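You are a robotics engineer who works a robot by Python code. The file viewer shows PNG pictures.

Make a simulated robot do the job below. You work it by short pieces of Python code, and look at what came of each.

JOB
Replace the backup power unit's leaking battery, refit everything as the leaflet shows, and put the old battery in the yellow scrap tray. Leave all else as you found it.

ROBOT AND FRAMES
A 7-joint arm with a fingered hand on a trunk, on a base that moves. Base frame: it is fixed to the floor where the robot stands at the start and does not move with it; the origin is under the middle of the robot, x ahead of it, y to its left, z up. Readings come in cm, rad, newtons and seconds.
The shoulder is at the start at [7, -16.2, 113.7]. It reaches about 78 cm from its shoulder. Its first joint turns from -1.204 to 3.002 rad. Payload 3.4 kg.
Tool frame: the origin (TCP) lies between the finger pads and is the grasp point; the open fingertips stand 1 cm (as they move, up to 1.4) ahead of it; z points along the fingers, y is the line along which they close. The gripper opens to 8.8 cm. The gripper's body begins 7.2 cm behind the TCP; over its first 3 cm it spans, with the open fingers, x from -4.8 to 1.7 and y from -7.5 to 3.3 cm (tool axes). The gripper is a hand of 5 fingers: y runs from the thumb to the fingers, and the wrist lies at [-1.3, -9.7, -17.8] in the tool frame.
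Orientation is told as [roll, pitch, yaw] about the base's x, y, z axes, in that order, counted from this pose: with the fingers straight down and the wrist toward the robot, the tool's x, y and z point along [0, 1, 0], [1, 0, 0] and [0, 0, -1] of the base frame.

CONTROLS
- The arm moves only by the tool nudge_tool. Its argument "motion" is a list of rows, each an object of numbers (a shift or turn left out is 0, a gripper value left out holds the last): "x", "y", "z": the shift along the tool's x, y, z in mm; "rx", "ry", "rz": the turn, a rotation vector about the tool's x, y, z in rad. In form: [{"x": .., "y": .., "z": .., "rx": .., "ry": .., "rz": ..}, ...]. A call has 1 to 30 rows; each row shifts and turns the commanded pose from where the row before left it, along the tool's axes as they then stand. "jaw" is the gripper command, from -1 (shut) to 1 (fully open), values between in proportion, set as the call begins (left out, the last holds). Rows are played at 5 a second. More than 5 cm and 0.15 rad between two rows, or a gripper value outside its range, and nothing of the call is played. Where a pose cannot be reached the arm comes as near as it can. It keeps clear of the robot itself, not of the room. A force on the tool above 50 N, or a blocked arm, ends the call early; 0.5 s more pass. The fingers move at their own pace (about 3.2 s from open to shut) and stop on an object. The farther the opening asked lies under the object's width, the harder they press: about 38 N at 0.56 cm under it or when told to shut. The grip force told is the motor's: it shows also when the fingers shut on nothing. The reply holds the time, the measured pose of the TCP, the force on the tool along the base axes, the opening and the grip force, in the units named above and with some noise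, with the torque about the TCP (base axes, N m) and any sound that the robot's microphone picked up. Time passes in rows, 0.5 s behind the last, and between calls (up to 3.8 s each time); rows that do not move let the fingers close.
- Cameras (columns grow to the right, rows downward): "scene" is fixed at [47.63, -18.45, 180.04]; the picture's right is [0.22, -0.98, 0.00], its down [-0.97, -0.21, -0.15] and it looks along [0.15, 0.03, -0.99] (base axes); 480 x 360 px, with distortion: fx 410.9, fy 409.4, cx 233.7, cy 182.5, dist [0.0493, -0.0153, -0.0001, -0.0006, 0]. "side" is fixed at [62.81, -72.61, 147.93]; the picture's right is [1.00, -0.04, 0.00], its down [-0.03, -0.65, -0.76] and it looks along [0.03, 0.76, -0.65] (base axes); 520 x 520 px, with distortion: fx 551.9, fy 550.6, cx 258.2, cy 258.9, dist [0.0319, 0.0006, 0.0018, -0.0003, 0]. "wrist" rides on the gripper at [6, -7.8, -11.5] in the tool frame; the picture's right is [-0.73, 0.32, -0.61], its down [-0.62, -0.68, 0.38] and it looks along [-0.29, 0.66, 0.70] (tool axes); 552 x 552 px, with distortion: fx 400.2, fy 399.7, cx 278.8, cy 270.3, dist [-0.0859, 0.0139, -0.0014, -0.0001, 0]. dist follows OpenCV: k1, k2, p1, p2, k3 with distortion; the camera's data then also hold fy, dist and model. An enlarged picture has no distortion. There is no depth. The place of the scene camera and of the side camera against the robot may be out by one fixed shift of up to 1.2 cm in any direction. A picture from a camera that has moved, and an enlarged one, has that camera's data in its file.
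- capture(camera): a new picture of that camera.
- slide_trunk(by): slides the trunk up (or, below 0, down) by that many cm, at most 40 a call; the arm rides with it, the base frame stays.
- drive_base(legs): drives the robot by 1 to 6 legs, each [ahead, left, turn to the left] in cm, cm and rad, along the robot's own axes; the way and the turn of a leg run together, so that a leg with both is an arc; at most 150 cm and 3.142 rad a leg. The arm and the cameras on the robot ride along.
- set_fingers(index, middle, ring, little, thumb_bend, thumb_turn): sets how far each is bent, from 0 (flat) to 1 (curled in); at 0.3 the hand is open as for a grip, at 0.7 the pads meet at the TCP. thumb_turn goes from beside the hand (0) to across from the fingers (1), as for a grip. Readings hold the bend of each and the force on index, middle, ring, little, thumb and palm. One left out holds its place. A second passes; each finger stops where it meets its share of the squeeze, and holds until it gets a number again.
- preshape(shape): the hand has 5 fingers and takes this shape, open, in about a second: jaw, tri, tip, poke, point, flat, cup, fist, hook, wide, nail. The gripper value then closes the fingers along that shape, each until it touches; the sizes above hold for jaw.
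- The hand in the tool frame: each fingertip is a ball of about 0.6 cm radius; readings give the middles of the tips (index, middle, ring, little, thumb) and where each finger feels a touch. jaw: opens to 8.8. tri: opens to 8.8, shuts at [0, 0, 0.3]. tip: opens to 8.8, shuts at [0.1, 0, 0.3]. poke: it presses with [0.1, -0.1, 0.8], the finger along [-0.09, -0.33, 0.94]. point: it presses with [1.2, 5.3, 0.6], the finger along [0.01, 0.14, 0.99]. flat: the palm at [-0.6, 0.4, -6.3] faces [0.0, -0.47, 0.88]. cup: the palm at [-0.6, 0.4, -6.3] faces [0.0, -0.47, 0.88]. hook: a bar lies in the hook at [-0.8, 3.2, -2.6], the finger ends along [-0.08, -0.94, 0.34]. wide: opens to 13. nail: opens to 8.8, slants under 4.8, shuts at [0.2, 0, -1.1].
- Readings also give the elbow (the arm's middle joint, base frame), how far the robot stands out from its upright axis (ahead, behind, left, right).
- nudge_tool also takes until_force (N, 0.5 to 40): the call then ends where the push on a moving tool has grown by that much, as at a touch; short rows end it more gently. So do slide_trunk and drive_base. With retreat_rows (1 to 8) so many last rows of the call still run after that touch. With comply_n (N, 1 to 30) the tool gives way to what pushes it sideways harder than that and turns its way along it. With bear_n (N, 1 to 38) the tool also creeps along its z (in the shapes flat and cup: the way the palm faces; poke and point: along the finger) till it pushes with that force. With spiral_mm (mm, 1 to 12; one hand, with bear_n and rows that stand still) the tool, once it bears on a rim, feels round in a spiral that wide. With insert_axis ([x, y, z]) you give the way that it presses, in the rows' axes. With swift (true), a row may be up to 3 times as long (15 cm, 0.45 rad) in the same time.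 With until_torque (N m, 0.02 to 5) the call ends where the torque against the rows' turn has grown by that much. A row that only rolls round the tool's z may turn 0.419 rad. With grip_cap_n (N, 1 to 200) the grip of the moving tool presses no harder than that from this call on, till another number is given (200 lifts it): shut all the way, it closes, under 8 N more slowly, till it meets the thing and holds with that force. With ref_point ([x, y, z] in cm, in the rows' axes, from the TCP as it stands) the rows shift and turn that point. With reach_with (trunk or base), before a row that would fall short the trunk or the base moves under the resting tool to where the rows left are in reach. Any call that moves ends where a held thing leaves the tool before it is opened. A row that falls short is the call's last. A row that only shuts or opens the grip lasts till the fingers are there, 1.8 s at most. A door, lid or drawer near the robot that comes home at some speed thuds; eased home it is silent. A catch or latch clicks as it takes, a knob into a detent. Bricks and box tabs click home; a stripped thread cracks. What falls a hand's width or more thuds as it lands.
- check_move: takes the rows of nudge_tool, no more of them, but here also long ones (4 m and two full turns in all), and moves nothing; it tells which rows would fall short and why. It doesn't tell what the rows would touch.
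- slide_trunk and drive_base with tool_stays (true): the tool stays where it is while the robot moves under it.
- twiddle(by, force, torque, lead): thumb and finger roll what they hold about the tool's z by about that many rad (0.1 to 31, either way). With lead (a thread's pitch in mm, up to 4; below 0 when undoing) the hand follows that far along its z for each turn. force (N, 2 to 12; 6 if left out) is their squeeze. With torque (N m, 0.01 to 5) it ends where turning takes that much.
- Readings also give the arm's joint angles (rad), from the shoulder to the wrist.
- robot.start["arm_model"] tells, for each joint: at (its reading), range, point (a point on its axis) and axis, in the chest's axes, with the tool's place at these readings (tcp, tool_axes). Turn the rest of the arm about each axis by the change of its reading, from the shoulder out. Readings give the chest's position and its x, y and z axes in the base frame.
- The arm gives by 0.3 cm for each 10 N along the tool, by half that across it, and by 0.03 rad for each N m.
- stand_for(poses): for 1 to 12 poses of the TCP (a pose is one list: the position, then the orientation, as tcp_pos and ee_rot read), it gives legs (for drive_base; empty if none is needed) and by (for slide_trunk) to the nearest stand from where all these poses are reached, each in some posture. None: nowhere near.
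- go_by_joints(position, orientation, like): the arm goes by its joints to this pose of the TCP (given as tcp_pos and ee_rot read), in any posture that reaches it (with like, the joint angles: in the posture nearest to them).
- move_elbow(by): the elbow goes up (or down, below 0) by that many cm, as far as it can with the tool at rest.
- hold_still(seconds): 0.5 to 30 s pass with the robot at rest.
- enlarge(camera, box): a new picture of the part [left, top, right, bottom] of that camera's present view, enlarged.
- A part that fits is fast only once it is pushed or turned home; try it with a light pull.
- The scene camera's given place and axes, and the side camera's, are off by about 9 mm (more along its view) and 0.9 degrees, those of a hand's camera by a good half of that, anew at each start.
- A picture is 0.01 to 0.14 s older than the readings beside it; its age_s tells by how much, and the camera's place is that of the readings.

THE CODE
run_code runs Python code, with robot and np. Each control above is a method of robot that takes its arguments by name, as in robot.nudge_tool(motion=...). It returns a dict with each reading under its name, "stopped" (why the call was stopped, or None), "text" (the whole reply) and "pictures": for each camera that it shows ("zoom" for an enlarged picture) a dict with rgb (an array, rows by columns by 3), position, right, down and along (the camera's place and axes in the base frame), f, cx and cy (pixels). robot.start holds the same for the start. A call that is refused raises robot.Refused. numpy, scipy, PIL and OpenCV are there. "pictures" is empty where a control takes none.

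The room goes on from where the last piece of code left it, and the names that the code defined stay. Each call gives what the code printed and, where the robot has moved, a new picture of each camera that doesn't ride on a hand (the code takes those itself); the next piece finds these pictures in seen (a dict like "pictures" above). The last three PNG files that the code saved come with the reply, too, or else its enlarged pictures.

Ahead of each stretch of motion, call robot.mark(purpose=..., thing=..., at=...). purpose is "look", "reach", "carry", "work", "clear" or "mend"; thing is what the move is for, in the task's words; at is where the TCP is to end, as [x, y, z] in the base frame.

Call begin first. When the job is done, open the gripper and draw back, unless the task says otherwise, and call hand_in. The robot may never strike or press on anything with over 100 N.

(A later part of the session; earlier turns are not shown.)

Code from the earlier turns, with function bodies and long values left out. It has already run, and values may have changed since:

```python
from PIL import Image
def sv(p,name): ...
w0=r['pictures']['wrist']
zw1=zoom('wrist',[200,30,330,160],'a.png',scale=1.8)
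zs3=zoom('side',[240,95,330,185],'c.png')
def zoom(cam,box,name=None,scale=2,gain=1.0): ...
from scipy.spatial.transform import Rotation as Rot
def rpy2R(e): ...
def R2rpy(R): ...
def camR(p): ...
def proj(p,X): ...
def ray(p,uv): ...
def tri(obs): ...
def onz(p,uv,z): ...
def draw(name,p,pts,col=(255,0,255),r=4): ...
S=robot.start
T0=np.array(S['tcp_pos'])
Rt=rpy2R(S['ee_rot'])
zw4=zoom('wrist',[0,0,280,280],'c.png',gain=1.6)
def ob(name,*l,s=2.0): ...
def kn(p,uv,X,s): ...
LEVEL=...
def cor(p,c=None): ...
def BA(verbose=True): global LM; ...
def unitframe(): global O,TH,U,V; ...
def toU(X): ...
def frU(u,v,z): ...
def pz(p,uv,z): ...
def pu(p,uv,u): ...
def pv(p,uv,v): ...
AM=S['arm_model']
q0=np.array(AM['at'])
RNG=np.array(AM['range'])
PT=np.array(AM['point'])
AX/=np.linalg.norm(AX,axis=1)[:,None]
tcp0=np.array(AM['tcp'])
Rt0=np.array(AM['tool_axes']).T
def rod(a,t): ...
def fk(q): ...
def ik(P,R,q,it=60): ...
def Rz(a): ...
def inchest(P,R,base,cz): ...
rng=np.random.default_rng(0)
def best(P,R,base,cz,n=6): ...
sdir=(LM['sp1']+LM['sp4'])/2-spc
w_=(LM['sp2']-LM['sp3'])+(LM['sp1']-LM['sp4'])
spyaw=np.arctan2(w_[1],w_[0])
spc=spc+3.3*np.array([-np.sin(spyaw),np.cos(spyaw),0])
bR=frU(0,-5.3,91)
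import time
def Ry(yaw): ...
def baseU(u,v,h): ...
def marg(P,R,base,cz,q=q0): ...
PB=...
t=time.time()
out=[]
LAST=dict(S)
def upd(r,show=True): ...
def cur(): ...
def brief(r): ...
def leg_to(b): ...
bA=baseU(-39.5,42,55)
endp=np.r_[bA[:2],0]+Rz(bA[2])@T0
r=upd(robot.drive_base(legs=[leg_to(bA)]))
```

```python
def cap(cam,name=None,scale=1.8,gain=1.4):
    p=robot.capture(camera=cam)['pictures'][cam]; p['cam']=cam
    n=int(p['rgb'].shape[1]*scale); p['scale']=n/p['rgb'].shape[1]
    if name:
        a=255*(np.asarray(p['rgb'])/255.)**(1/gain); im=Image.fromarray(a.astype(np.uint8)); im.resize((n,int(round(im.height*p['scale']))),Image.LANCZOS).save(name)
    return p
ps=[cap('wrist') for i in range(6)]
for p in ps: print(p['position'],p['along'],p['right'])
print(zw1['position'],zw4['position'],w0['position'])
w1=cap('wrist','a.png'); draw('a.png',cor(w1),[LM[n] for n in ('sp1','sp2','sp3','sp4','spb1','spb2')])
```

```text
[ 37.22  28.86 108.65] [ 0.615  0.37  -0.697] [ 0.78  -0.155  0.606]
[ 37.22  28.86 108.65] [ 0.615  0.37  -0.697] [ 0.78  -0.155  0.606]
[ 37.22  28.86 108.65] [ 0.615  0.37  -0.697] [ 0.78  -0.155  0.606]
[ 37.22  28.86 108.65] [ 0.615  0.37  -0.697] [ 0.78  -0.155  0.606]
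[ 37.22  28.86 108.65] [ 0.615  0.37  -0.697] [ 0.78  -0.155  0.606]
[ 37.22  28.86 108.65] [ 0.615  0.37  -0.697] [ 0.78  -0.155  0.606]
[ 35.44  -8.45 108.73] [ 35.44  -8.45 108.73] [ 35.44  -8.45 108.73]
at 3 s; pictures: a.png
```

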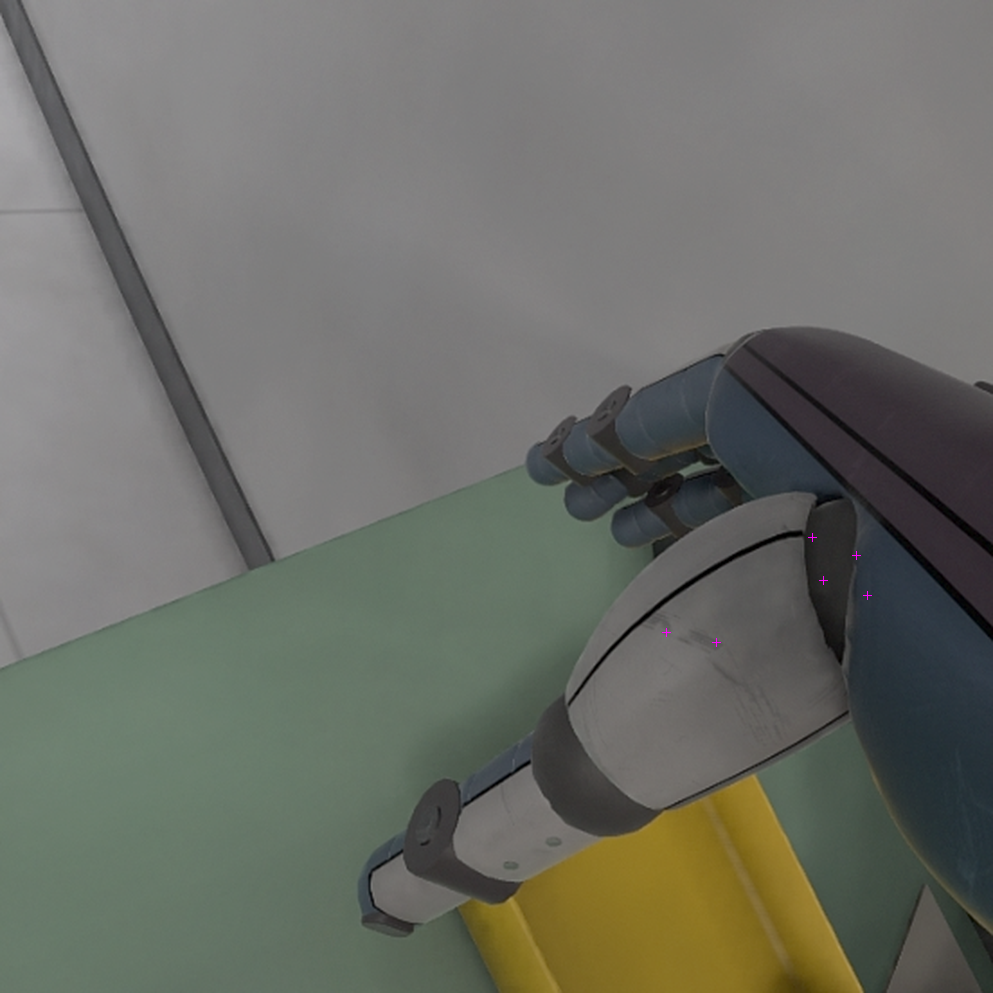

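```python
CAMOFF=np.array([6,-7.8,-11.5]); HE=[]
def orth(R): u,_,vt=np.linalg.svd(R); return u@vt
HE.append((T0,Rt,np.array(w0['position']),orth(camR(w0)))); HE.append((*cur(),np.array(w1['position']),orth(camR(w1))))
def refit():
    global RC
    RC=orth(sum(Rc@R for T,R,p,Rc in HE))
refit()
def meas():
    p=robot.capture(camera='wrist')['pictures']['wrist']; Rc=orth(camR(p)); R=Rc.T@RC
    return np.array(p['position'])-R@CAMOFF,R
def log():
    p=robot.capture(camera='wrist')['pictures']['wrist']; HE.append((*cur(),np.array(p['position']),orth(camR(p))))
    P,R=meas(); print('   cam-based U',toU(P),'rpy',np.degrees(R2rpy(R)).round(2),'q',LAST['joint angles'])
def rows_from(poses):
    rows=[]
    for (P,R),(P2,R2) in zip(poses[:-1],poses[1:]):
        d=R.T@(P2-P)*10; w=Rot.from_matrix(R.T@R2).as_rotvec()
        rows.append(dict(zip(('x','y','z','rx','ry','rz'),[round(float(a),5) for a in (*d,*w)])))
    return rows
def plan(wps,v=4.0,w=0.12,blend=3.0,start=None,nmin=2):
    P,R=start if start is not None else meas()
    K=[np.r_[P,R2rpy(R)]]
    for wp in wps:
        p,o=wp
        e=K[-1][3:].copy() if o is None else (np.array([0,0,o],float) if np.isscalar(o) else np.array(o,float))
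        K.append(np.r_[p,e])
    K=np.array(K); K[:,5]=np.unwrap(K[:,5])
    pts=[K[0]]
    for i in range(1,len(K)-1):
        a,b,c=K[i-1],K[i],K[i+1]; la=np.linalg.norm((b-a)[:3]); lc=np.linalg.norm((c-b)[:3])
        s=b+(a-b)*min(0.5,blend/max(la,1e-6)); e=b+(c-b)*min(0.5,blend/max(lc,1e-6))
        for t in np.linspace(0,1,12): pts.append((1-t)**2*s+2*t*(1-t)*b+t*t*e)
    pts.append(K[-1]); pts=np.array(pts); d=np.diff(pts,axis=0)
    c=np.maximum(np.linalg.norm(d[:,:3],axis=1)/v,np.linalg.norm(d[:,3:],axis=1)/w)+1e-9; s=np.r_[0,np.cumsum(c)]
    n=nmin
    while True:
        k=np.arange(n); sp=np.minimum(1,np.minimum((k+0.7)/2.5,(n-1-k+0.5)/3.0))
        if sp.sum()>=s[-1]: break
        n+=1
    ss=np.r_[0,np.cumsum(sp)]/sp.sum()*s[-1]
    Q=np.array([np.interp(ss,s,pts[:,j]) for j in range(6)]).T
    return rows_from([(q[:3],rpy2R(q[3:])) for q in Q])
def go(wps,v=4.0,w=0.12,blend=3.0,check=True,**kw):
    rows=plan(wps,v,w,blend); assert len(rows)<=30,len(rows)
    r=brief(robot.nudge_tool(motion=rows,**kw)); log(); return r
def mark(purpose,thing,P): robot.mark(purpose=purpose,thing=thing,at=[round(float(x),2) for x in P])
YS=spyaw+np.pi/2
pre=np.r_[spc[:2],95.5]+Ry(YS)@np.array([0.15,0,0])
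rows=plan([(pre+np.array([0,0,1.5])-np.array([4,1,0]),YS-0.05),(pre,YS)]); print(len(rows)); c=robot.check_move(motion=rows); print(c['text'],c.keys())
```

```text
10
every row is in reach
fingertips at the last pose, as now bent (base frame): [[73.5, 43.3, 95.5], [74.9, 43.1, 95.4], [76.2, 42.9, 95.7], [77.5, 42.5, 97.3], [72.4, 33.4, 95.6]] dict_keys(['stopped', 'text', 'every row is in reach', 'fingertips at the last pose, as now bent (base frame)', 'pictures'])
at 3 s; pictures: scene, side
```

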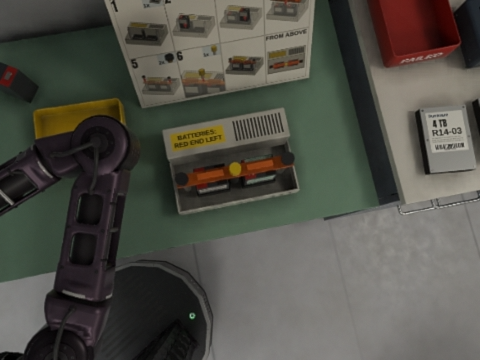

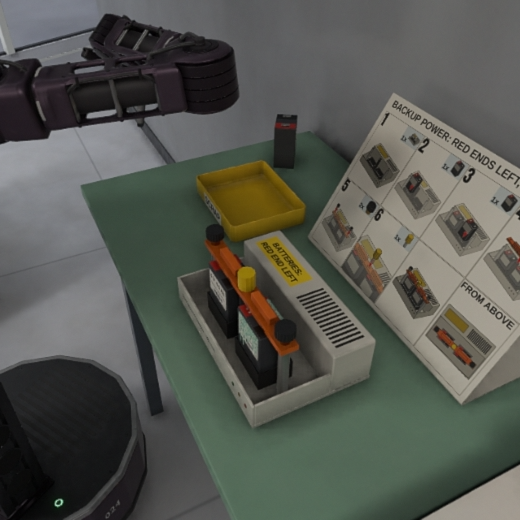

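```python
mark('reach','new battery',pre)
r=brief(robot.preshape(shape='tri')); print(r['fingertips']); log()
r=go([(pre,YS)])
w2=cap('wrist','a.png'); draw('a.png',cor(w2),[LM[n] for n in ('sp1','sp2','sp3','sp4','spb1','spb2')])
def tipsW():
    P,R=meas(); return P+np.array(LAST['fingertips'])@R.T
zs7=zoom('side',[230,60,340,170],'b.png',gain=1.6); draw('b.png',cor(zs7),tipsW())
zw5=zoom('wrist',[100,240,360,500],'c.png',gain=1.6); draw('c.png',cor(zw5),[LM[n] for n in ('sp1','sp2','sp3','sp4','spb1','spb2')])
```

```text
t 3.8 U [ 4.427 51.632 97.33 ] rpy [ 0.11  0.06 54.83] F [-0.2, -0.5, 0.1] T [0.0, 0.03, -0.01] w 8.63 g 0.2 [0.1, 0.0, 0.1, 0.1, 0.1, 0.1] stop None []
[[0.75, 4.85, 0.19], [-0.7, 4.99, 0.29], [-2.15, -0.7, -4.27], [-3.06, -0.8, -4.78], [-0.06, -5.02, 0.13]]
   cam-based U [ 4.512 51.47  97.115] rpy [ 0.1   0.11 54.73] q [1.752, 0.991, -1.719, 2.4, 0.998, -1.412, 1.475]
t 6.9 U [31.57  46.655 95.82 ] rpy [-0.06  0.06 81.07] F [0.4, 0.4, -0.3] T [-0.02, 0.0, 0.03] w 8.63 g 0.1 [0.0, 0.0, 0.0, 0.0, 0.0, 0.1] stop None ["joints allow a turn about the tool's z of: [1.92, -0.349]"]
   cam-based U [31.541 46.318 95.708] rpy [-0.04  0.12 81.08] q [1.599, 0.866, -1.627, 0.986, 1.852, -0.948, -0.422]
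at 7 s; pictures: scene, side, a.png, b.png, c.png
```

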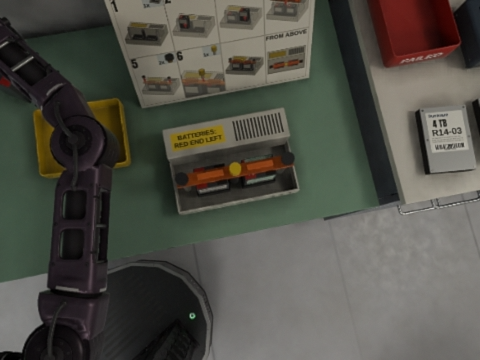

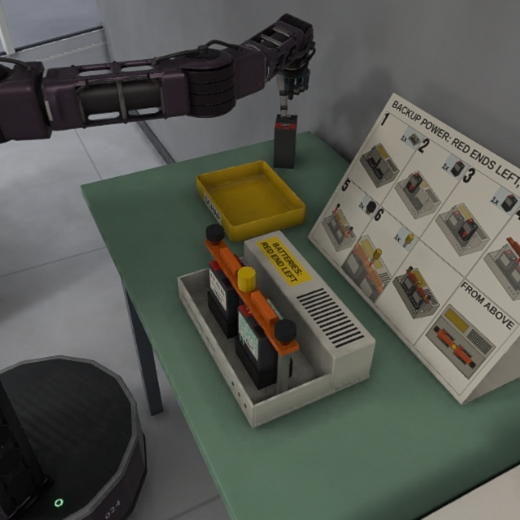

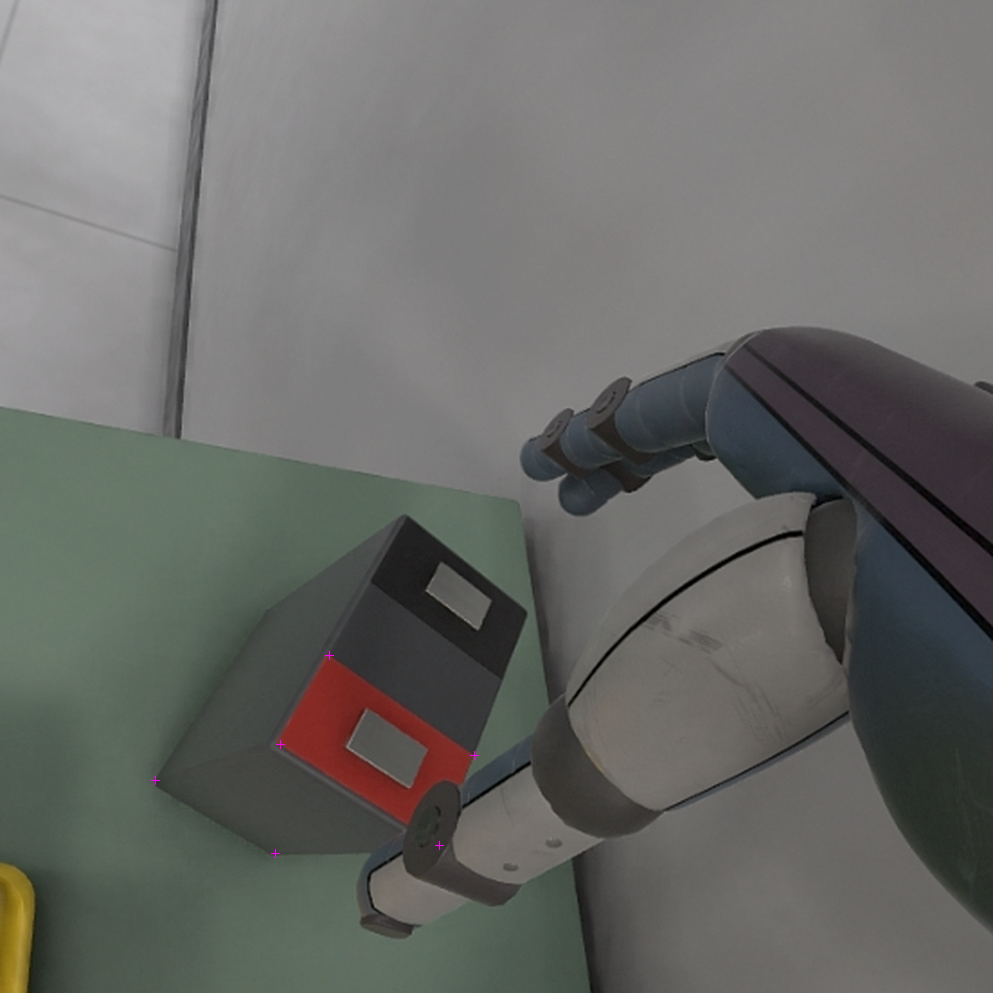

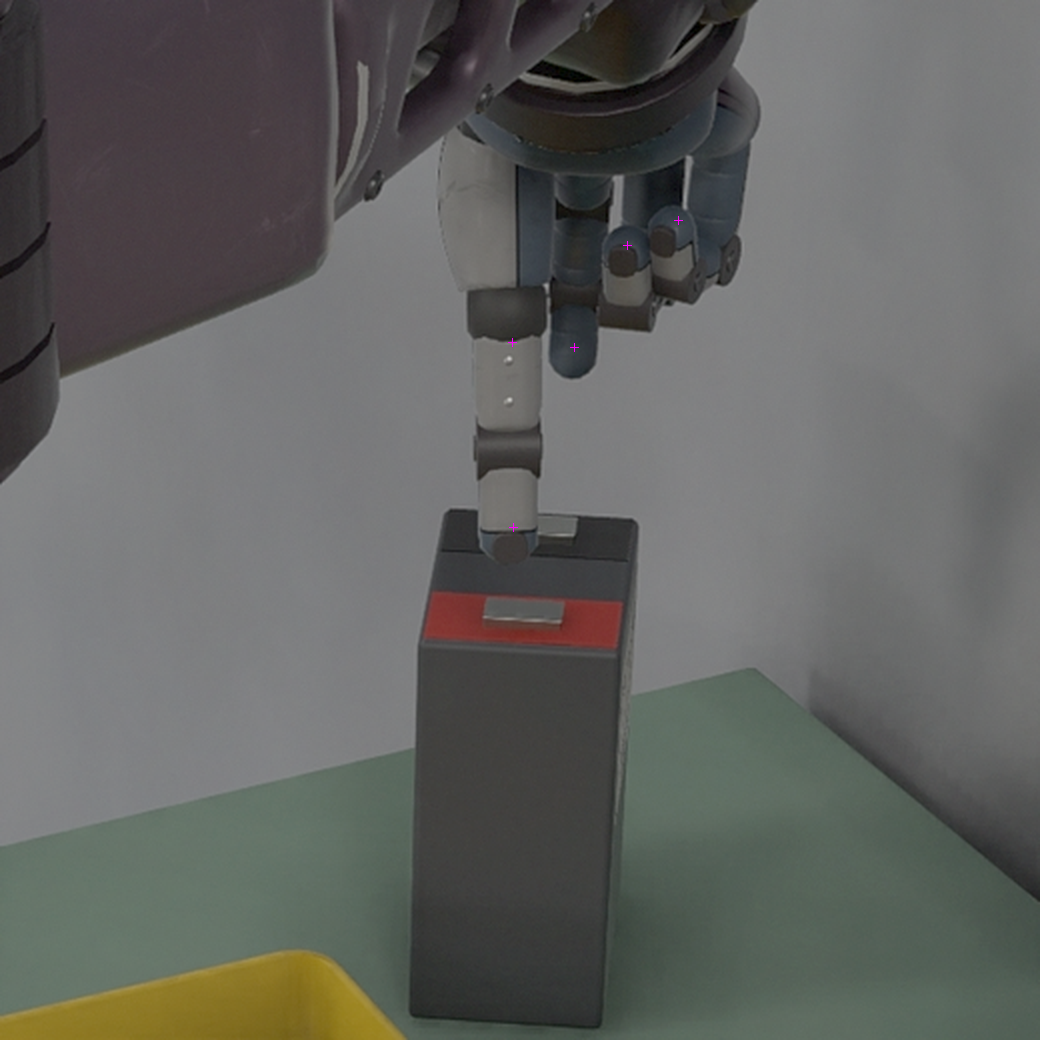

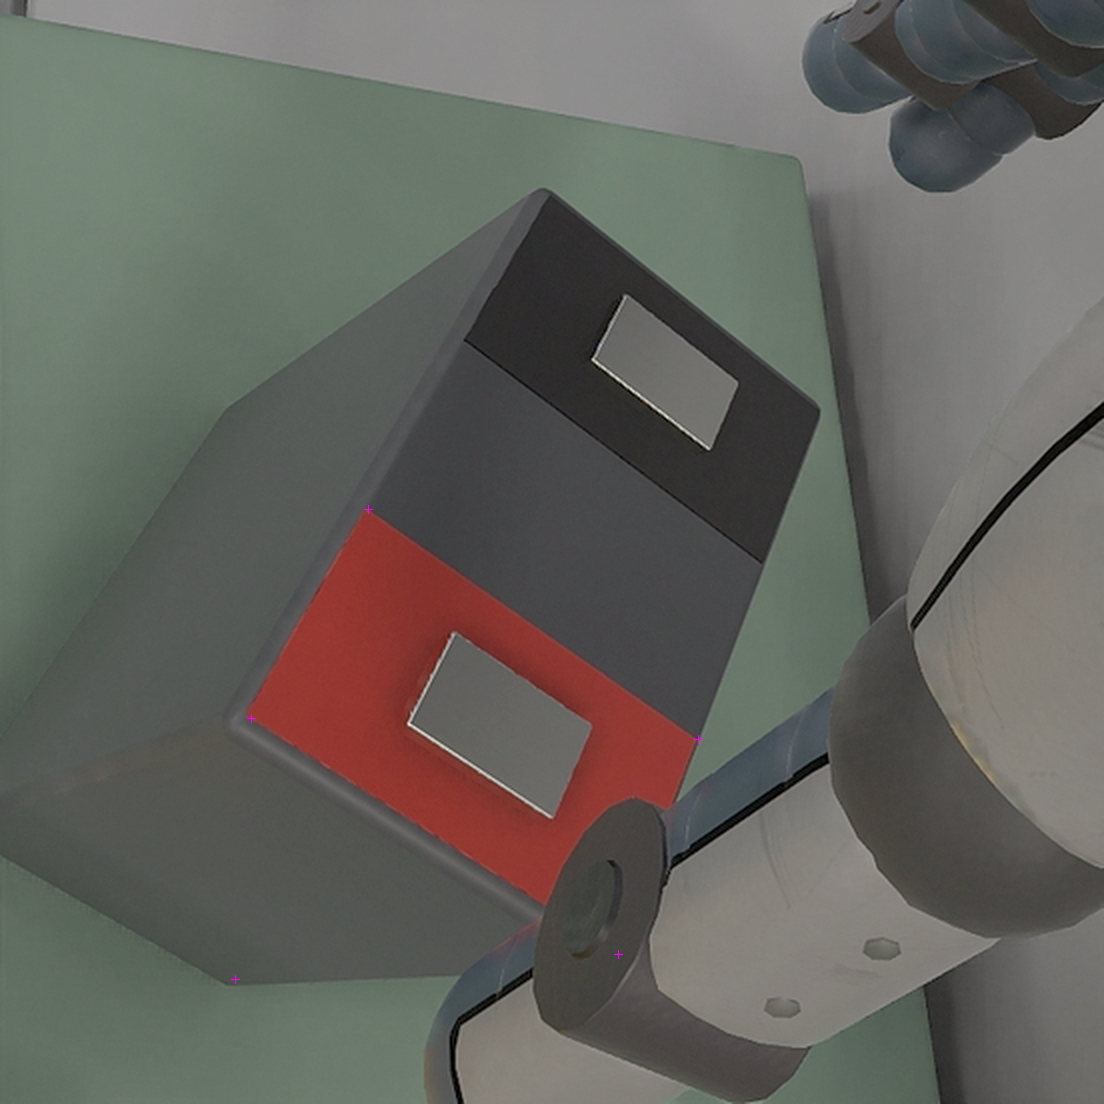

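```python
ob('sp4',zw5,(369,510)); ob('sp3',zw5,(249,717)); ob('sp1',zw5,(697,739)); ob('spb1',zw5,(230,986),s=6)
ob('spk1',zw5,(467,340),zs3,(424,268)); ob('spk2',zw5,(763,562),zs3,(653,280)); LEVEL[4]+=['spk1','spk2']
tw=tipsW(); kn(zs7,(573,354),tw[1],5); kn(zs7,(508,533),tw[4],5)
BA(False); unitframe(); refit()
spc=(LM['sp1']+LM['sp4']+LM['spk1']+LM['spk2'])/4; d=LM['spk1']-LM['sp3']; e=LM['sp1']-LM['sp4']; print(spc,np.degrees(np.arctan2(d[1],d[0])),np.degrees(np.arctan2(e[1],e[0]))+90, LM['spb1'],O,np.degrees(TH),LM['plug'])
YS=(np.arctan2(d[1],d[0])+np.arctan2(e[1],e[0])+np.pi/2)/2
G=spc+np.array([0,0,-1.25])
mark('reach','new battery',G)
r=go([(G,YS)],v=1.5,until_force=6)
if r['stopped'] is None:
    r=brief(robot.nudge_tool(motion=[{}],jaw=-1)); print(r['fingertips']); log()
zs7=zoom('side',[230,70,340,180],'b.png',gain=1.6); draw('b.png',cor(zs7),tipsW())
zw5=zoom('wrist',[100,200,400,500],'c.png',gain=1.6); draw('c.png',cor(zw5),[LM[n] for n in ('sp1','sp2','sp3','sp4','spb1','spb2')])
```

```text
rms 0.4228961500599547
{'scene': array([ 0.65 , -0.276,  0.322, -0.   , -0.014,  0.011]), 'side': array([ 0.177,  1.313, -0.745, -0.002,  0.   ,  0.   ]), 'wrist': array([-0.173, -0.077,  0.217, -0.002,  0.007, -0.001])}
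big boxNL scene [0.527 3.205]
known [-0.202  0.904  0.904  0.318  0.312 -0.19  -0.061  1.18  -0.368  0.937  0.066  0.241 -0.513 -0.58  -0.7   -0.175 -0.137  0.039  0.333 -1.008  1.155 -0.701]
[73.524 38.203 91.979] 81.27391434240437 81.14520984630819 [75.197 34.406 82.081] [ 63.573 -17.047   0.   ] 24.21299229969814 [ 63.589 -17.059  96.709]
t 9.5 U [31.696 46.498 90.79 ] rpy [-0.06  0.06 80.96] F [-0.3, 0.5, -0.7] T [0.0, 0.02, 0.0] w 8.63 g 0.0 [0.1, 0.1, 0.0, 0.1, 0.1, 0.0] stop None ["joints allow a turn about the tool's z of: [2.094, -0.349]"]
   cam-based U [31.733 46.256 90.628] rpy [ 0.04  0.2  81.07] q [1.482, 0.845, -1.599, 0.944, 1.857, -0.864, -0.476]
t 11.3 U [31.696 46.498 90.76 ] rpy [-0.06  0.17 80.96] F [-0.2, 1.0, 0.4] T [-0.01, 0.0, -0.04] w 6.2 g 37.8 [21.4, 17.2, 0.0, 0.0, 37.8, 0.0] stop None ['mean force: [0.07, 0.78, 0.04]', 'touch: [[0.73, 3.63, 0.31], [-0.64, 3.59, 0.35], -, -, [0.0, -3.41, 0.28]]', "joints allow a turn about the tool's z of: [2.094, -0.349]"]
[[0.72, 3.84, 0.29], [-0.66, 3.93, 0.31], [-2.13, -0.58, -5.12], [-2.99, -0.61, -5.66], [-0.02, -3.71, 0.34]]
   cam-based U [31.741 46.254 90.592] rpy [ 0.06  0.23 81.04] q [1.482, 0.845, -1.599, 0.944, 1.857, -0.864, -0.475]
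at 11 s; pictures: scene, side, b.png, c.png
```

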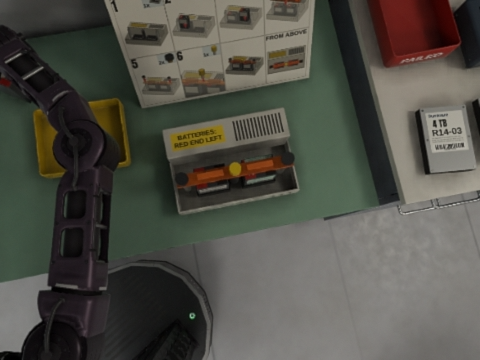

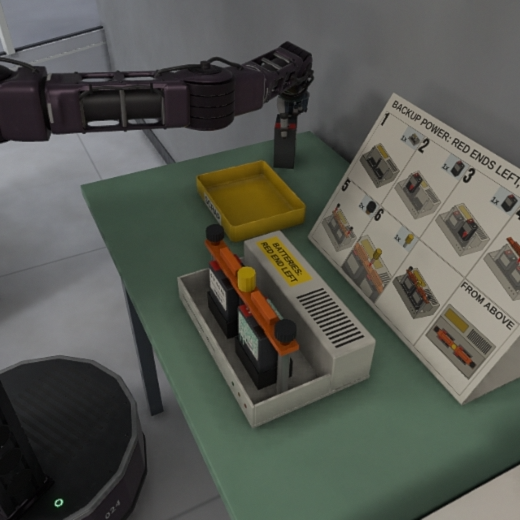

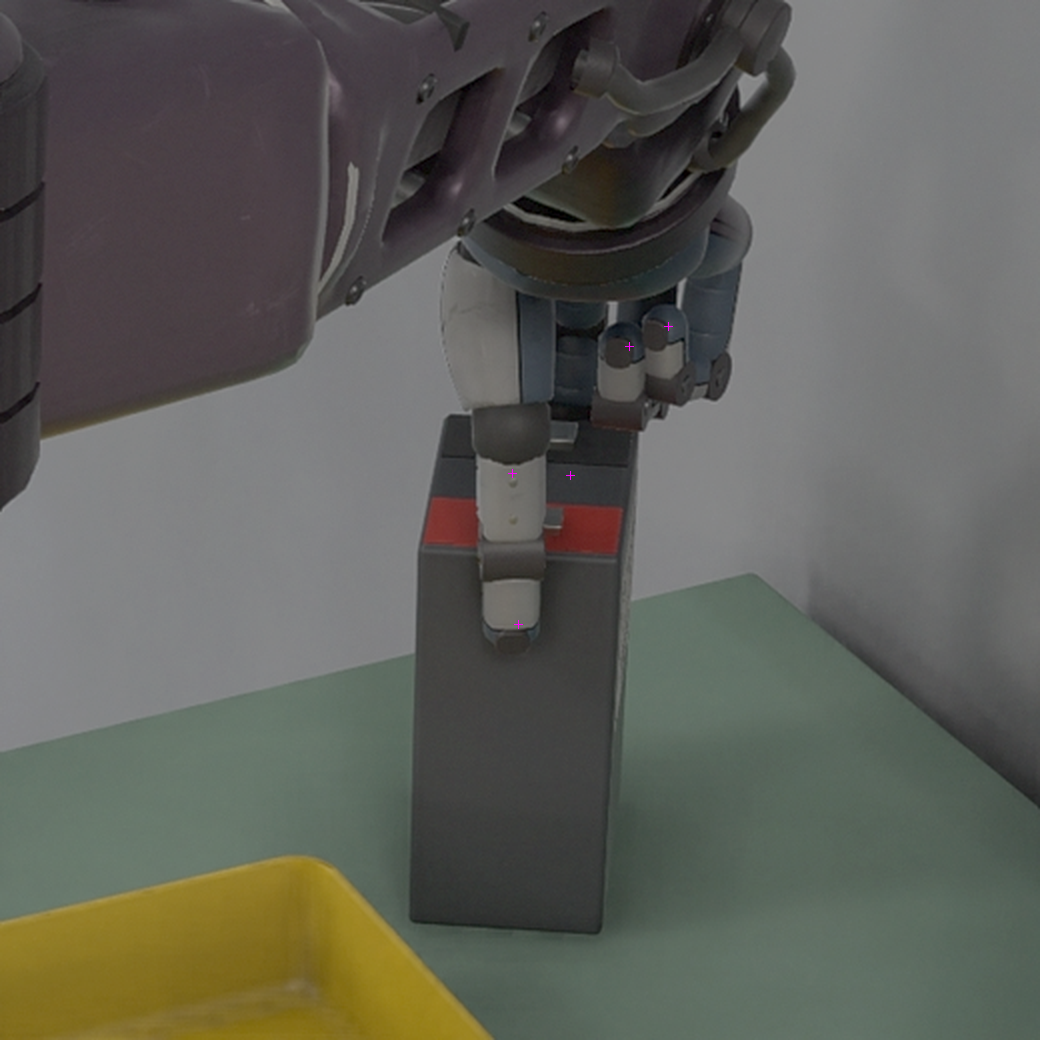

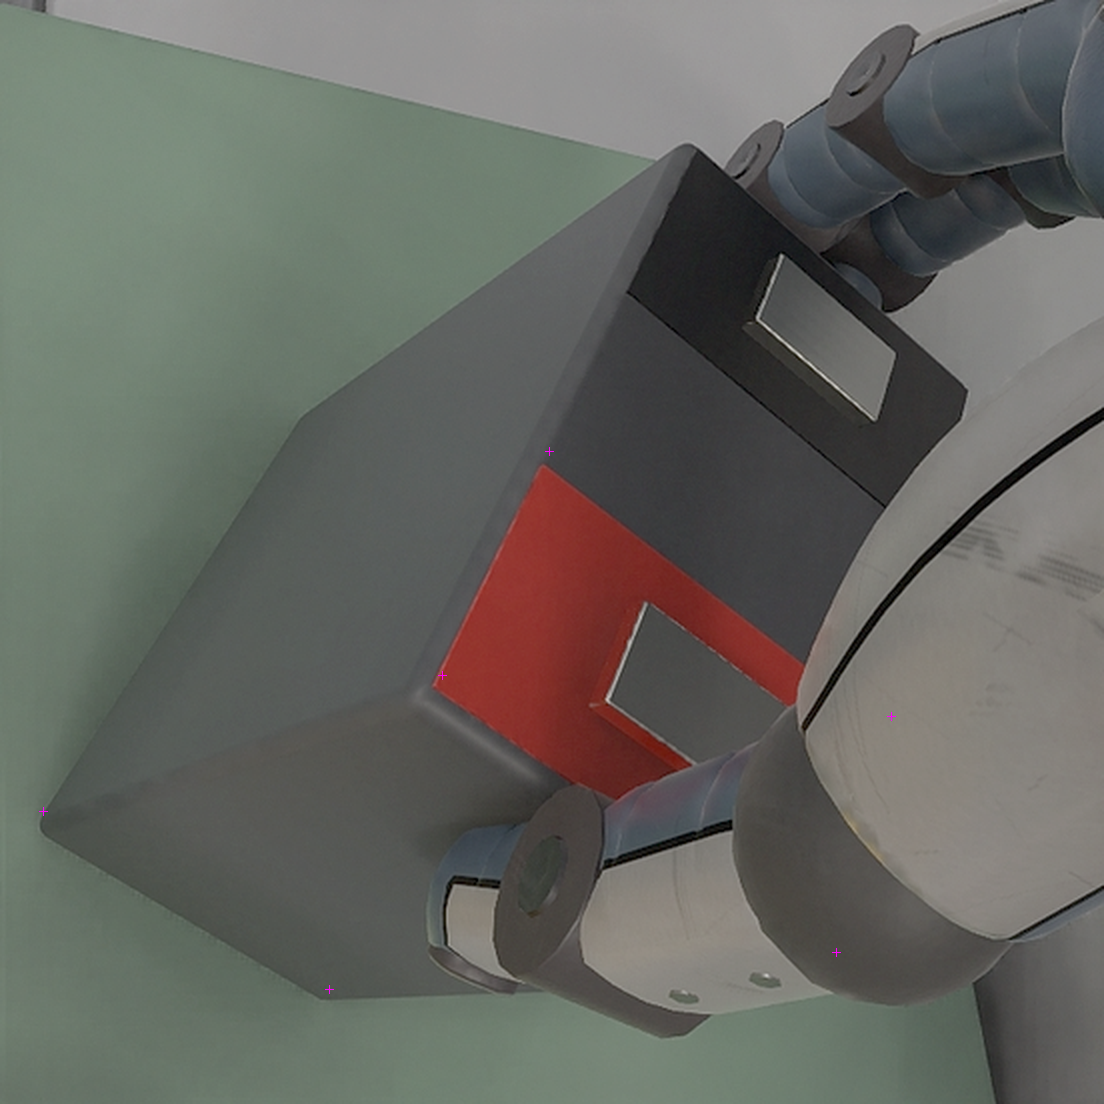

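```python
Gs,Rs=meas()
PB={'nutL':(frU(0,11.2,96.3),TH),'nutR':(frU(0,-11.2,96.3),TH),'batup':(frU(0,-5.3,106),TH),'bat':(frU(0,-5.3,91),TH),'parkR':(frU(4,-22,85),TH),'parkL':(frU(-1,21,85),TH),'house':(frU(9.7,-10,92),TH),'tray':(frU(16,32,91),np.radians(60)),'mid':(frU(8,38,96),np.radians(60)),'regrip':(frU(-2,35,90.5),np.radians(100)),'set':(frU(-2,35,90.5),np.radians(10))}
for h in (20,24,30):
  for u in (-54,-51,-48):
    for v in (26,30):
        b=baseU(u,v,h); ms=[marg(P,Ry(y),b,120)[0] for P,y in PB.values()]; print(h,u,v,np.round(ms,2))
for y in (50,60,70): print(y,marg(frU(8,38,96.6),Ry(np.radians(y)),bA,120))
```

```text
20 -54 26 [ 0.41  0.64  0.42  0.67  0.51  0.36  0.74 -1.    0.31  0.57  0.22]
20 -54 30 [ 0.44  0.67  0.44  0.73 -1.    0.39  0.7  -1.    0.44  0.68  0.24]
20 -51 26 [ 0.37  0.62  0.39  0.64  0.82  0.3   0.74 -1.    0.39  0.62  0.2 ]
20 -51 30 [0.4  0.66 0.4  0.71 0.44 0.33 0.75 0.36 0.51 0.73 0.22]
20 -48 26 [0.32 0.61 0.35 0.62 0.85 0.24 0.73 0.4  0.45 0.66 0.18]
20 -48 30 [0.35 0.65 0.37 0.7  0.77 0.27 0.76 0.52 0.57 0.7  0.2 ]
24 -54 26 [ 0.39  0.63  0.39  0.67  0.61  0.34  0.75 -1.    0.43  0.67  0.22]
24 -54 30 [ 0.42  0.67  0.41  0.73 -1.    0.37  0.74 -1.    0.55  0.75  0.24]
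24 -51 26 [0.34 0.62 0.35 0.65 0.88 0.28 0.75 0.38 0.5  0.72 0.21]
24 -51 30 [0.37 0.66 0.37 0.72 0.55 0.31 0.77 0.52 0.62 0.72 0.21]
24 -48 26 [0.3  0.61 0.31 0.58 0.85 0.22 0.74 0.53 0.54 0.71 0.19]
24 -48 30 [0.33 0.65 0.33 0.67 0.79 0.25 0.77 0.64 0.59 0.71 0.19]
30 -54 26 [ 0.35  0.64  0.33  0.68  0.71  0.32  0.76 -1.    0.6   0.75  0.22]
30 -54 30 [ 0.39  0.67  0.35  0.75 -1.    0.35  0.76  0.5   0.63  0.75  0.22]
30 -51 26 [0.3  0.63 0.29 0.65 0.87 0.25 0.76 0.6  0.59 0.72 0.2 ]
30 -51 30 [0.34 0.67 0.32 0.75 0.64 0.29 0.78 0.72 0.61 0.72 0.2 ]
30 -48 26 [0.25 0.63 0.25 0.53 0.86 0.19 0.75 0.71 0.56 0.71 0.18]
30 -48 30 [0.29 0.67 0.29 0.63 0.68 0.22 0.79 0.73 0.58 0.69 0.17]
50 (np.float64(0.09208449986426182), array([ 1.47 ,  1.528, -1.727,  2.421,  0.772, -1.099,  1.193]))
60 (np.float64(0.1329741540888052), array([ 1.447,  1.568, -1.698,  2.38 ,  0.87 , -0.958,  0.948]))
70 (np.float64(0.18502239024720168), array([ 1.445,  1.592, -1.688,  2.328,  1.018, -0.843,  0.667]))
at 11 s; pictures: none, as the robot has not moved
```

```python
SETP=frU(-2,35,Gs[2]); SETY=np.radians(10)
mark('carry','new battery',SETP)
r=brief(robot.slide_trunk(by=6.5)); log()
if r['stopped'] is None and r['width']>5.5:
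    r=go([(frU(10,39,97),np.radians(62))],v=3.5)
zs7=zoom('side',[150,60,350,260],'b.png',gain=1.6)
zw5=zoom('wrist',[100,200,400,500],'c.png',gain=1.6)
```

```text
t 12.6 U [31.822 46.584 97.15 ] rpy [ 0.06  0.17 80.96] F [0.5, -0.6, -7.3] T [-0.02, -0.02, 0.05] w 6.15 g 38.6 [22.2, 17.5, 0.0, 0.0, 39.8, 0.0] stop None ['touch: [[0.73, 3.64, 0.25], [-0.66, 3.57, 0.34], -, -, [0.04, -3.39, 0.11]]']
   cam-based U [31.764 46.346 97.1  ] rpy [ 0.13  0.2  80.91] q [1.501, 0.846, -1.642, 0.949, 1.887, -0.85, -0.478]
t 15.1 U [10.094 39.009 96.98 ] rpy [-0.06 -0.4  62.34] F [0.6, -0.5, -7.6] T [0.01, 0.04, -0.05] w 6.27 g 38.6 [20.7, 16.7, 0.1, 0.0, 37.8, 0.0] stop None ['touch: [[0.64, 3.54, 0.31], [-0.72, 3.56, 0.3], -, -, [0.11, -3.51, 0.27]]', "joints allow a turn about the tool's z of: [0.524, -2.269]"]
   cam-based U [ 9.946 38.778 96.867] rpy [-0.13 -0.39 62.26] q [1.525, 1.499, -1.747, 2.299, 0.922, -0.937, 0.881]
at 15 s; pictures: scene, side, b.png, c.png
```

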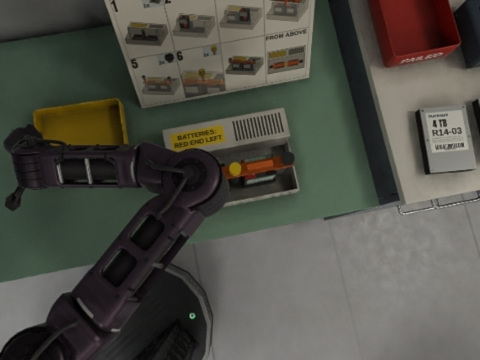

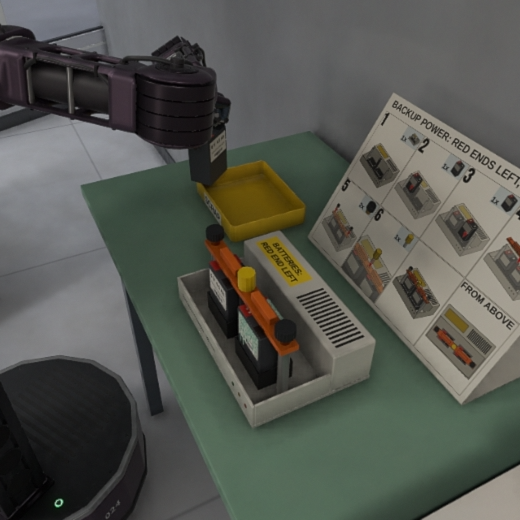

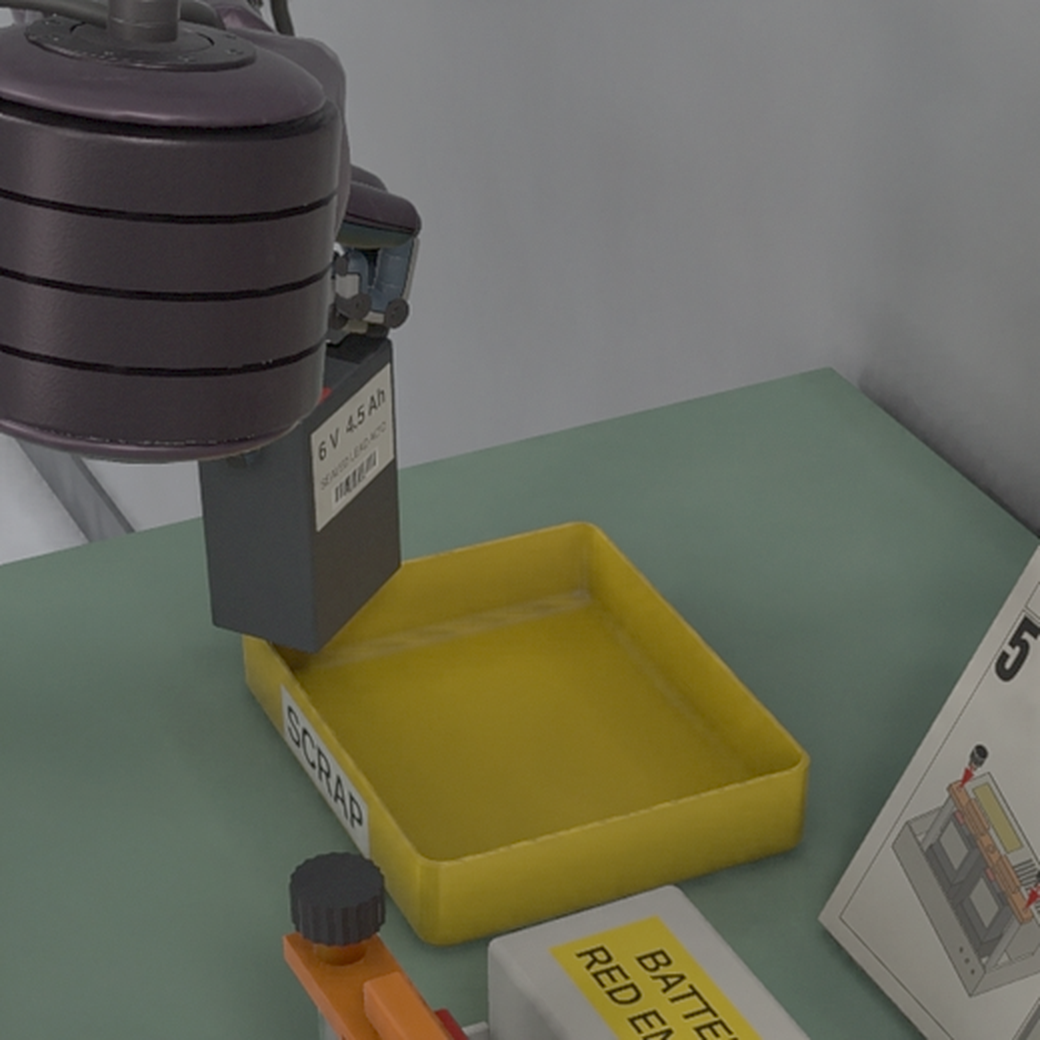

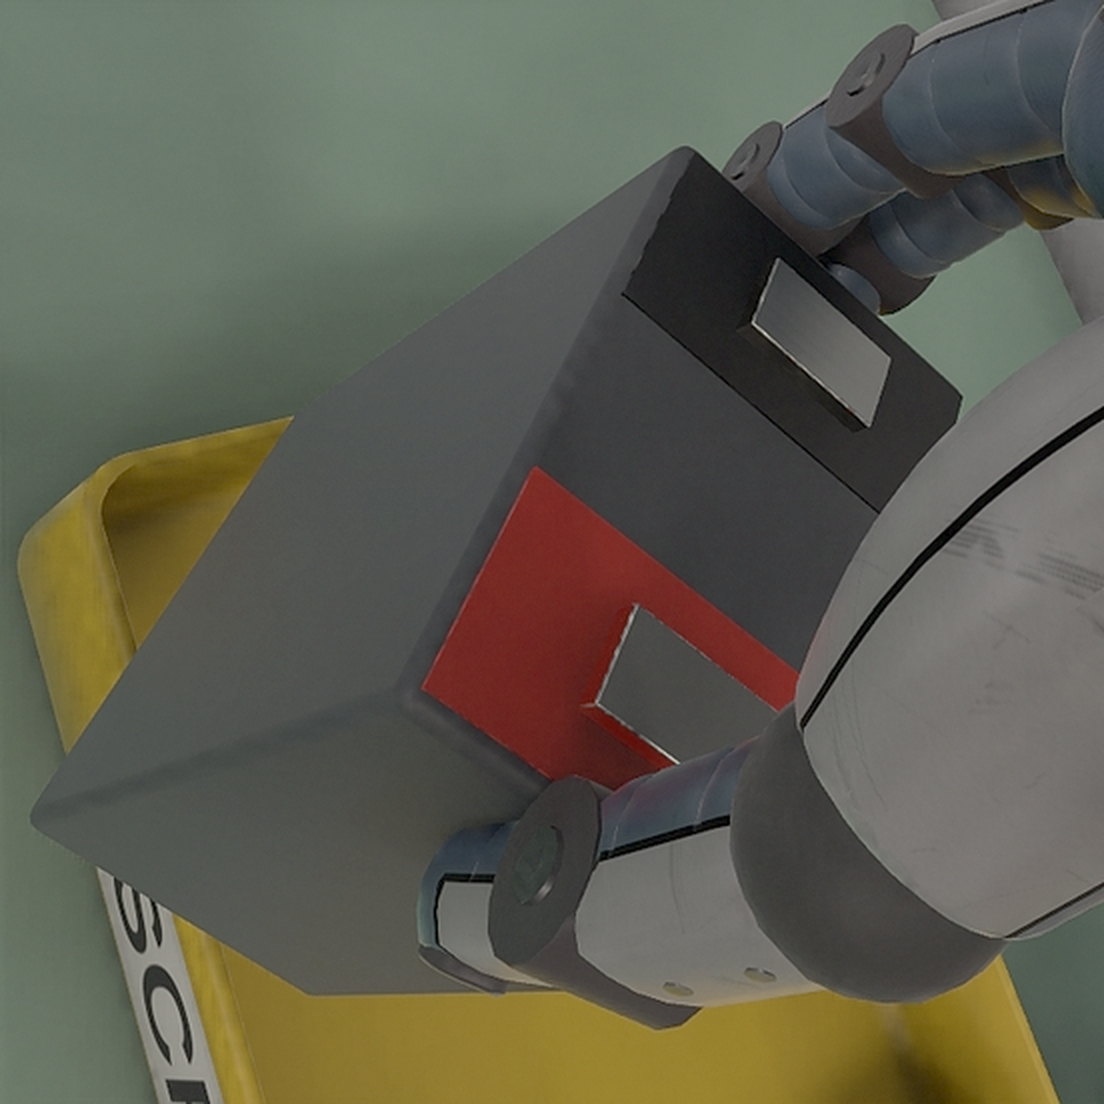

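```python
bB=baseU(-51,29,26); print(bB,leg_to(bB))
r=brief(robot.drive_base(legs=[leg_to(bB)],tool_stays=True)); log(); print(r['robot x, y, heading'],r['elbow'],r['chest position'])
rows=plan([(frU(-2,35,96.5),SETY+0.12),(SETP+np.array([0,0,0.6]),SETY)],v=3); print(len(rows)); c=robot.check_move(motion=rows); print(c['text'])
```

```text
[  5.166 -11.515   0.454] [-14.390129128837186, -9.68546454082812, -0.5012143944814742]
t 20.0 U [10.139 38.89  96.93 ] rpy [-0.17 -0.11 62.05] F [0.2, -1.7, -7.9] T [0.01, -0.03, 0.0] w 6.1 g 37.8 [19.7, 16.6, 0.1, 0.1, 36.5, 0.0] stop None ['touch: [[0.81, 3.5, 0.33], [-0.71, 3.44, 0.32], -, -, [-0.04, -3.42, 0.3]]']
   cam-based U [10.188 38.761 96.839] rpy [-0.05 -0.1  61.87] q [1.536, 0.18, -1.716, 1.204, 1.269, -0.834, 0.543]
[5.73, -11.43, 0.452] [47.72, -12.1, 118.65] [5.81, -11.49, 120.25]
11
every row is in reach
fingertips at the last pose, as now bent (base frame): [[50.8, 15.6, 90.9], [51.1, 14.2, 90.9], [47.2, 12.0, 96.7], [47.3, 11.0, 97.1], [43.5, 13.5, 90.9]]
at 20 s; pictures: scene, side
```

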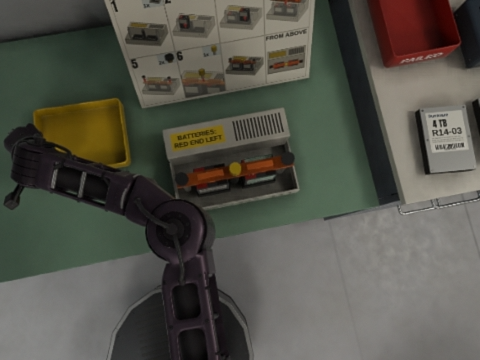

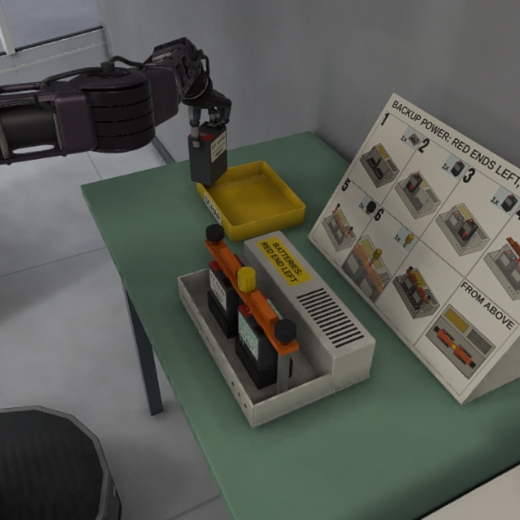

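```python
r=go([(frU(-2,35,96.5),SETY+0.12),(SETP+np.array([0,0,0.6]),SETY)],v=3)
r=brief(robot.nudge_tool(motion=[{'z':1.5}]*7,until_force=5)); log()
zs7=zoom('side',[90,120,250,280],'b.png',gain=1.6)
```

```text
t 23.4 U [-1.976 35.04  91.29 ] rpy [ 0.11 -0.06 10.37] F [-0.3, -0.8, -7.8] T [0.02, 0.0, 0.01] w 5.1 g 38.1 [21.8, 19.8, 0.0, 0.0, 41.7, 0.1] stop None ['touch: [[0.7, 3.51, 0.32], [-0.67, 3.43, 0.24], -, -, [0.03, -3.4, -0.07]]', "joints allow a turn about the tool's z of: [1.222, -1.396]"]
   cam-based U [-1.945 35.001 91.164] rpy [ 0.07  0.07 10.34] q [1.71, 0.073, -2.131, 1.773, 0.983, -1.318, 2.183]
t 25.1 U [-1.97  35.125 90.83 ] rpy [ 0.06  0.17 10.14] F [-0.5, 0.3, -6.3] T [0.0, 0.08, -0.01] w 4.92 g 37.5 [21.6, 19.5, 0.1, 0.0, 41.8, 0.0] stop stopped in row 6: the force on the tool changed by as much as was asked; the commanded pose now lies on the row's line, as far along as the tool got ['touch: [[0.62, 3.56, 0.27], [-0.77, 3.58, 0.26], -, -, [-0.04, -3.43, -0.09]]', "joints allow a turn about the tool's z of: [1.222, -1.396]", "stopped in row 6: the force on the tool changed by as much as was asked; the commanded pose now lies on the row's line, as far along as the tool got"]
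   cam-based U [-1.878 34.859 90.803] rpy [ 0.13  0.1  10.32] q [1.7, 0.072, -2.133, 1.768, 0.976, -1.316, 2.185]
at 25 s; pictures: scene, side, b.png
```

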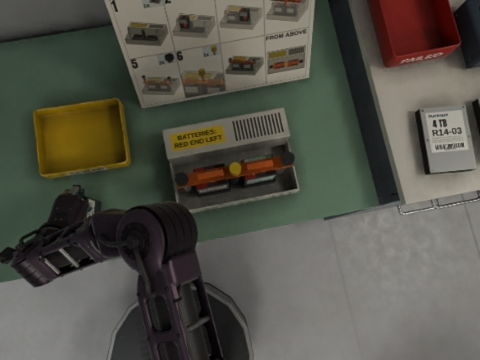

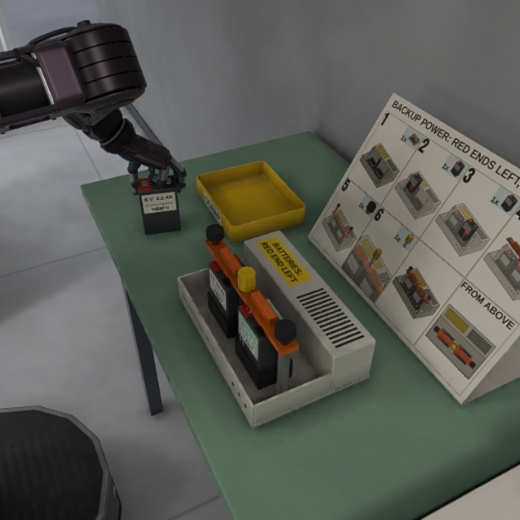

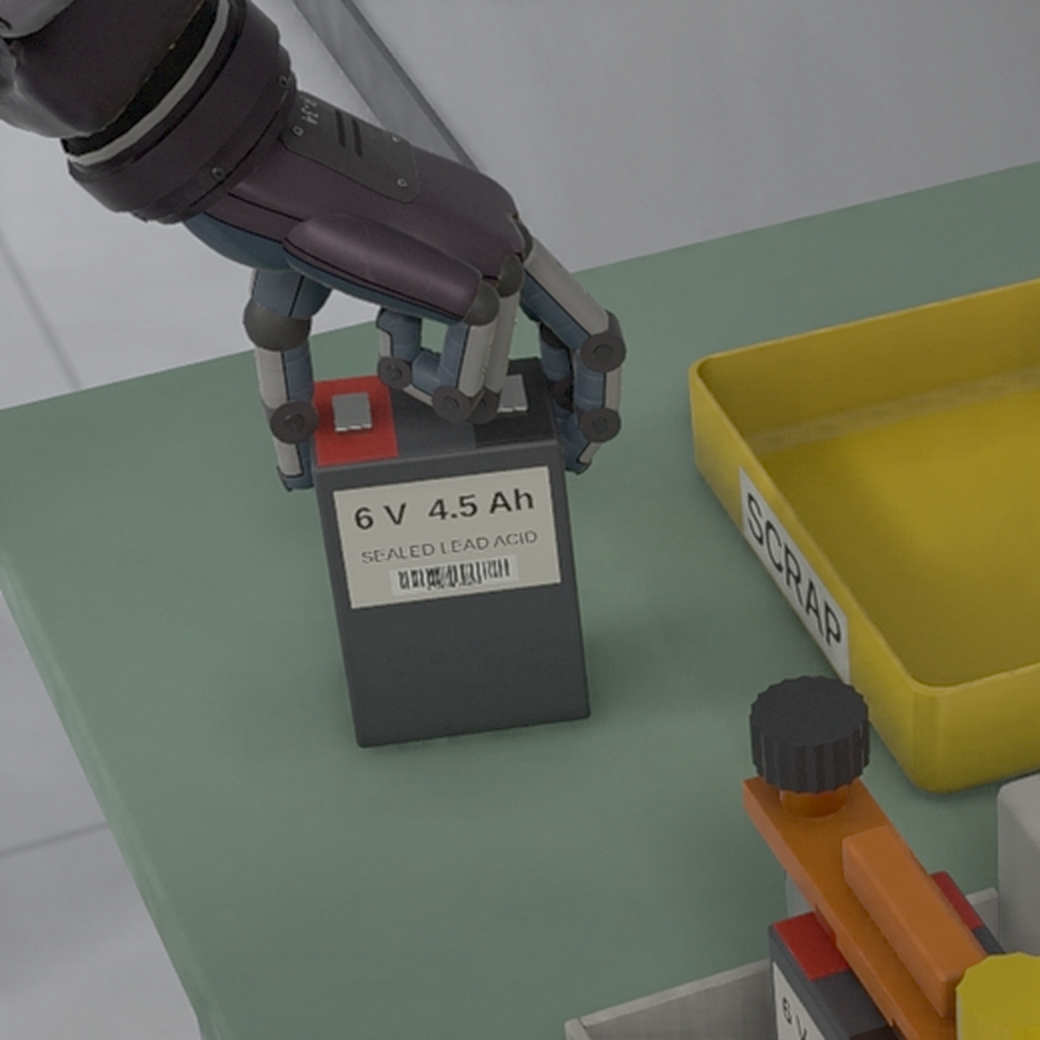

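```python
P,R=meas()
mark('clear','new battery',np.r_[P[:2],96])
r=brief(robot.nudge_tool(motion=[{'z':1.0},{},{},{}],jaw=1)); log()
if r['width']>8:
    pre=frU(0,0,100)
    mark('reach','yellow plug',frU(0,0,95.8))
    r=go([(np.r_[P[:2],97.5],None),(frU(-1,20,101),TH-0.1),(pre,TH)],blend=3)
w3=cap('wrist','a.png'); draw('a.png',cor(w3),[LM[n] for n in LM if not n.startswith(('sp','hand'))])
zs8=zoom('side',[120,160,210,250],'b.png',gain=1.6)
zc6=zoom('scene',[30,170,130,245],'c.png',gain=1.6)
```

```text
t 26.8 U [-2.187 35.058 90.85 ] rpy [ 0.06 -0.06 10.2 ] F [-0.1, -1.4, 0.0] T [0.01, 0.01, -0.04] w 8.0 g 0.1 [0.0, 0.0, 0.1, 0.0, 0.0, 0.1] stop None ['mean force: [0.24, -0.13, 0.2]', "joints allow a turn about the tool's z of: [1.222, -1.396]"]
   cam-based U [-2.056 34.911 90.588] rpy [ 0.12 -0.   10.26] q [1.696, 0.072, -2.135, 1.77, 0.97, -1.318, 2.189]
at 28 s; pictures: scene, side, a.png, b.png, c.png
```

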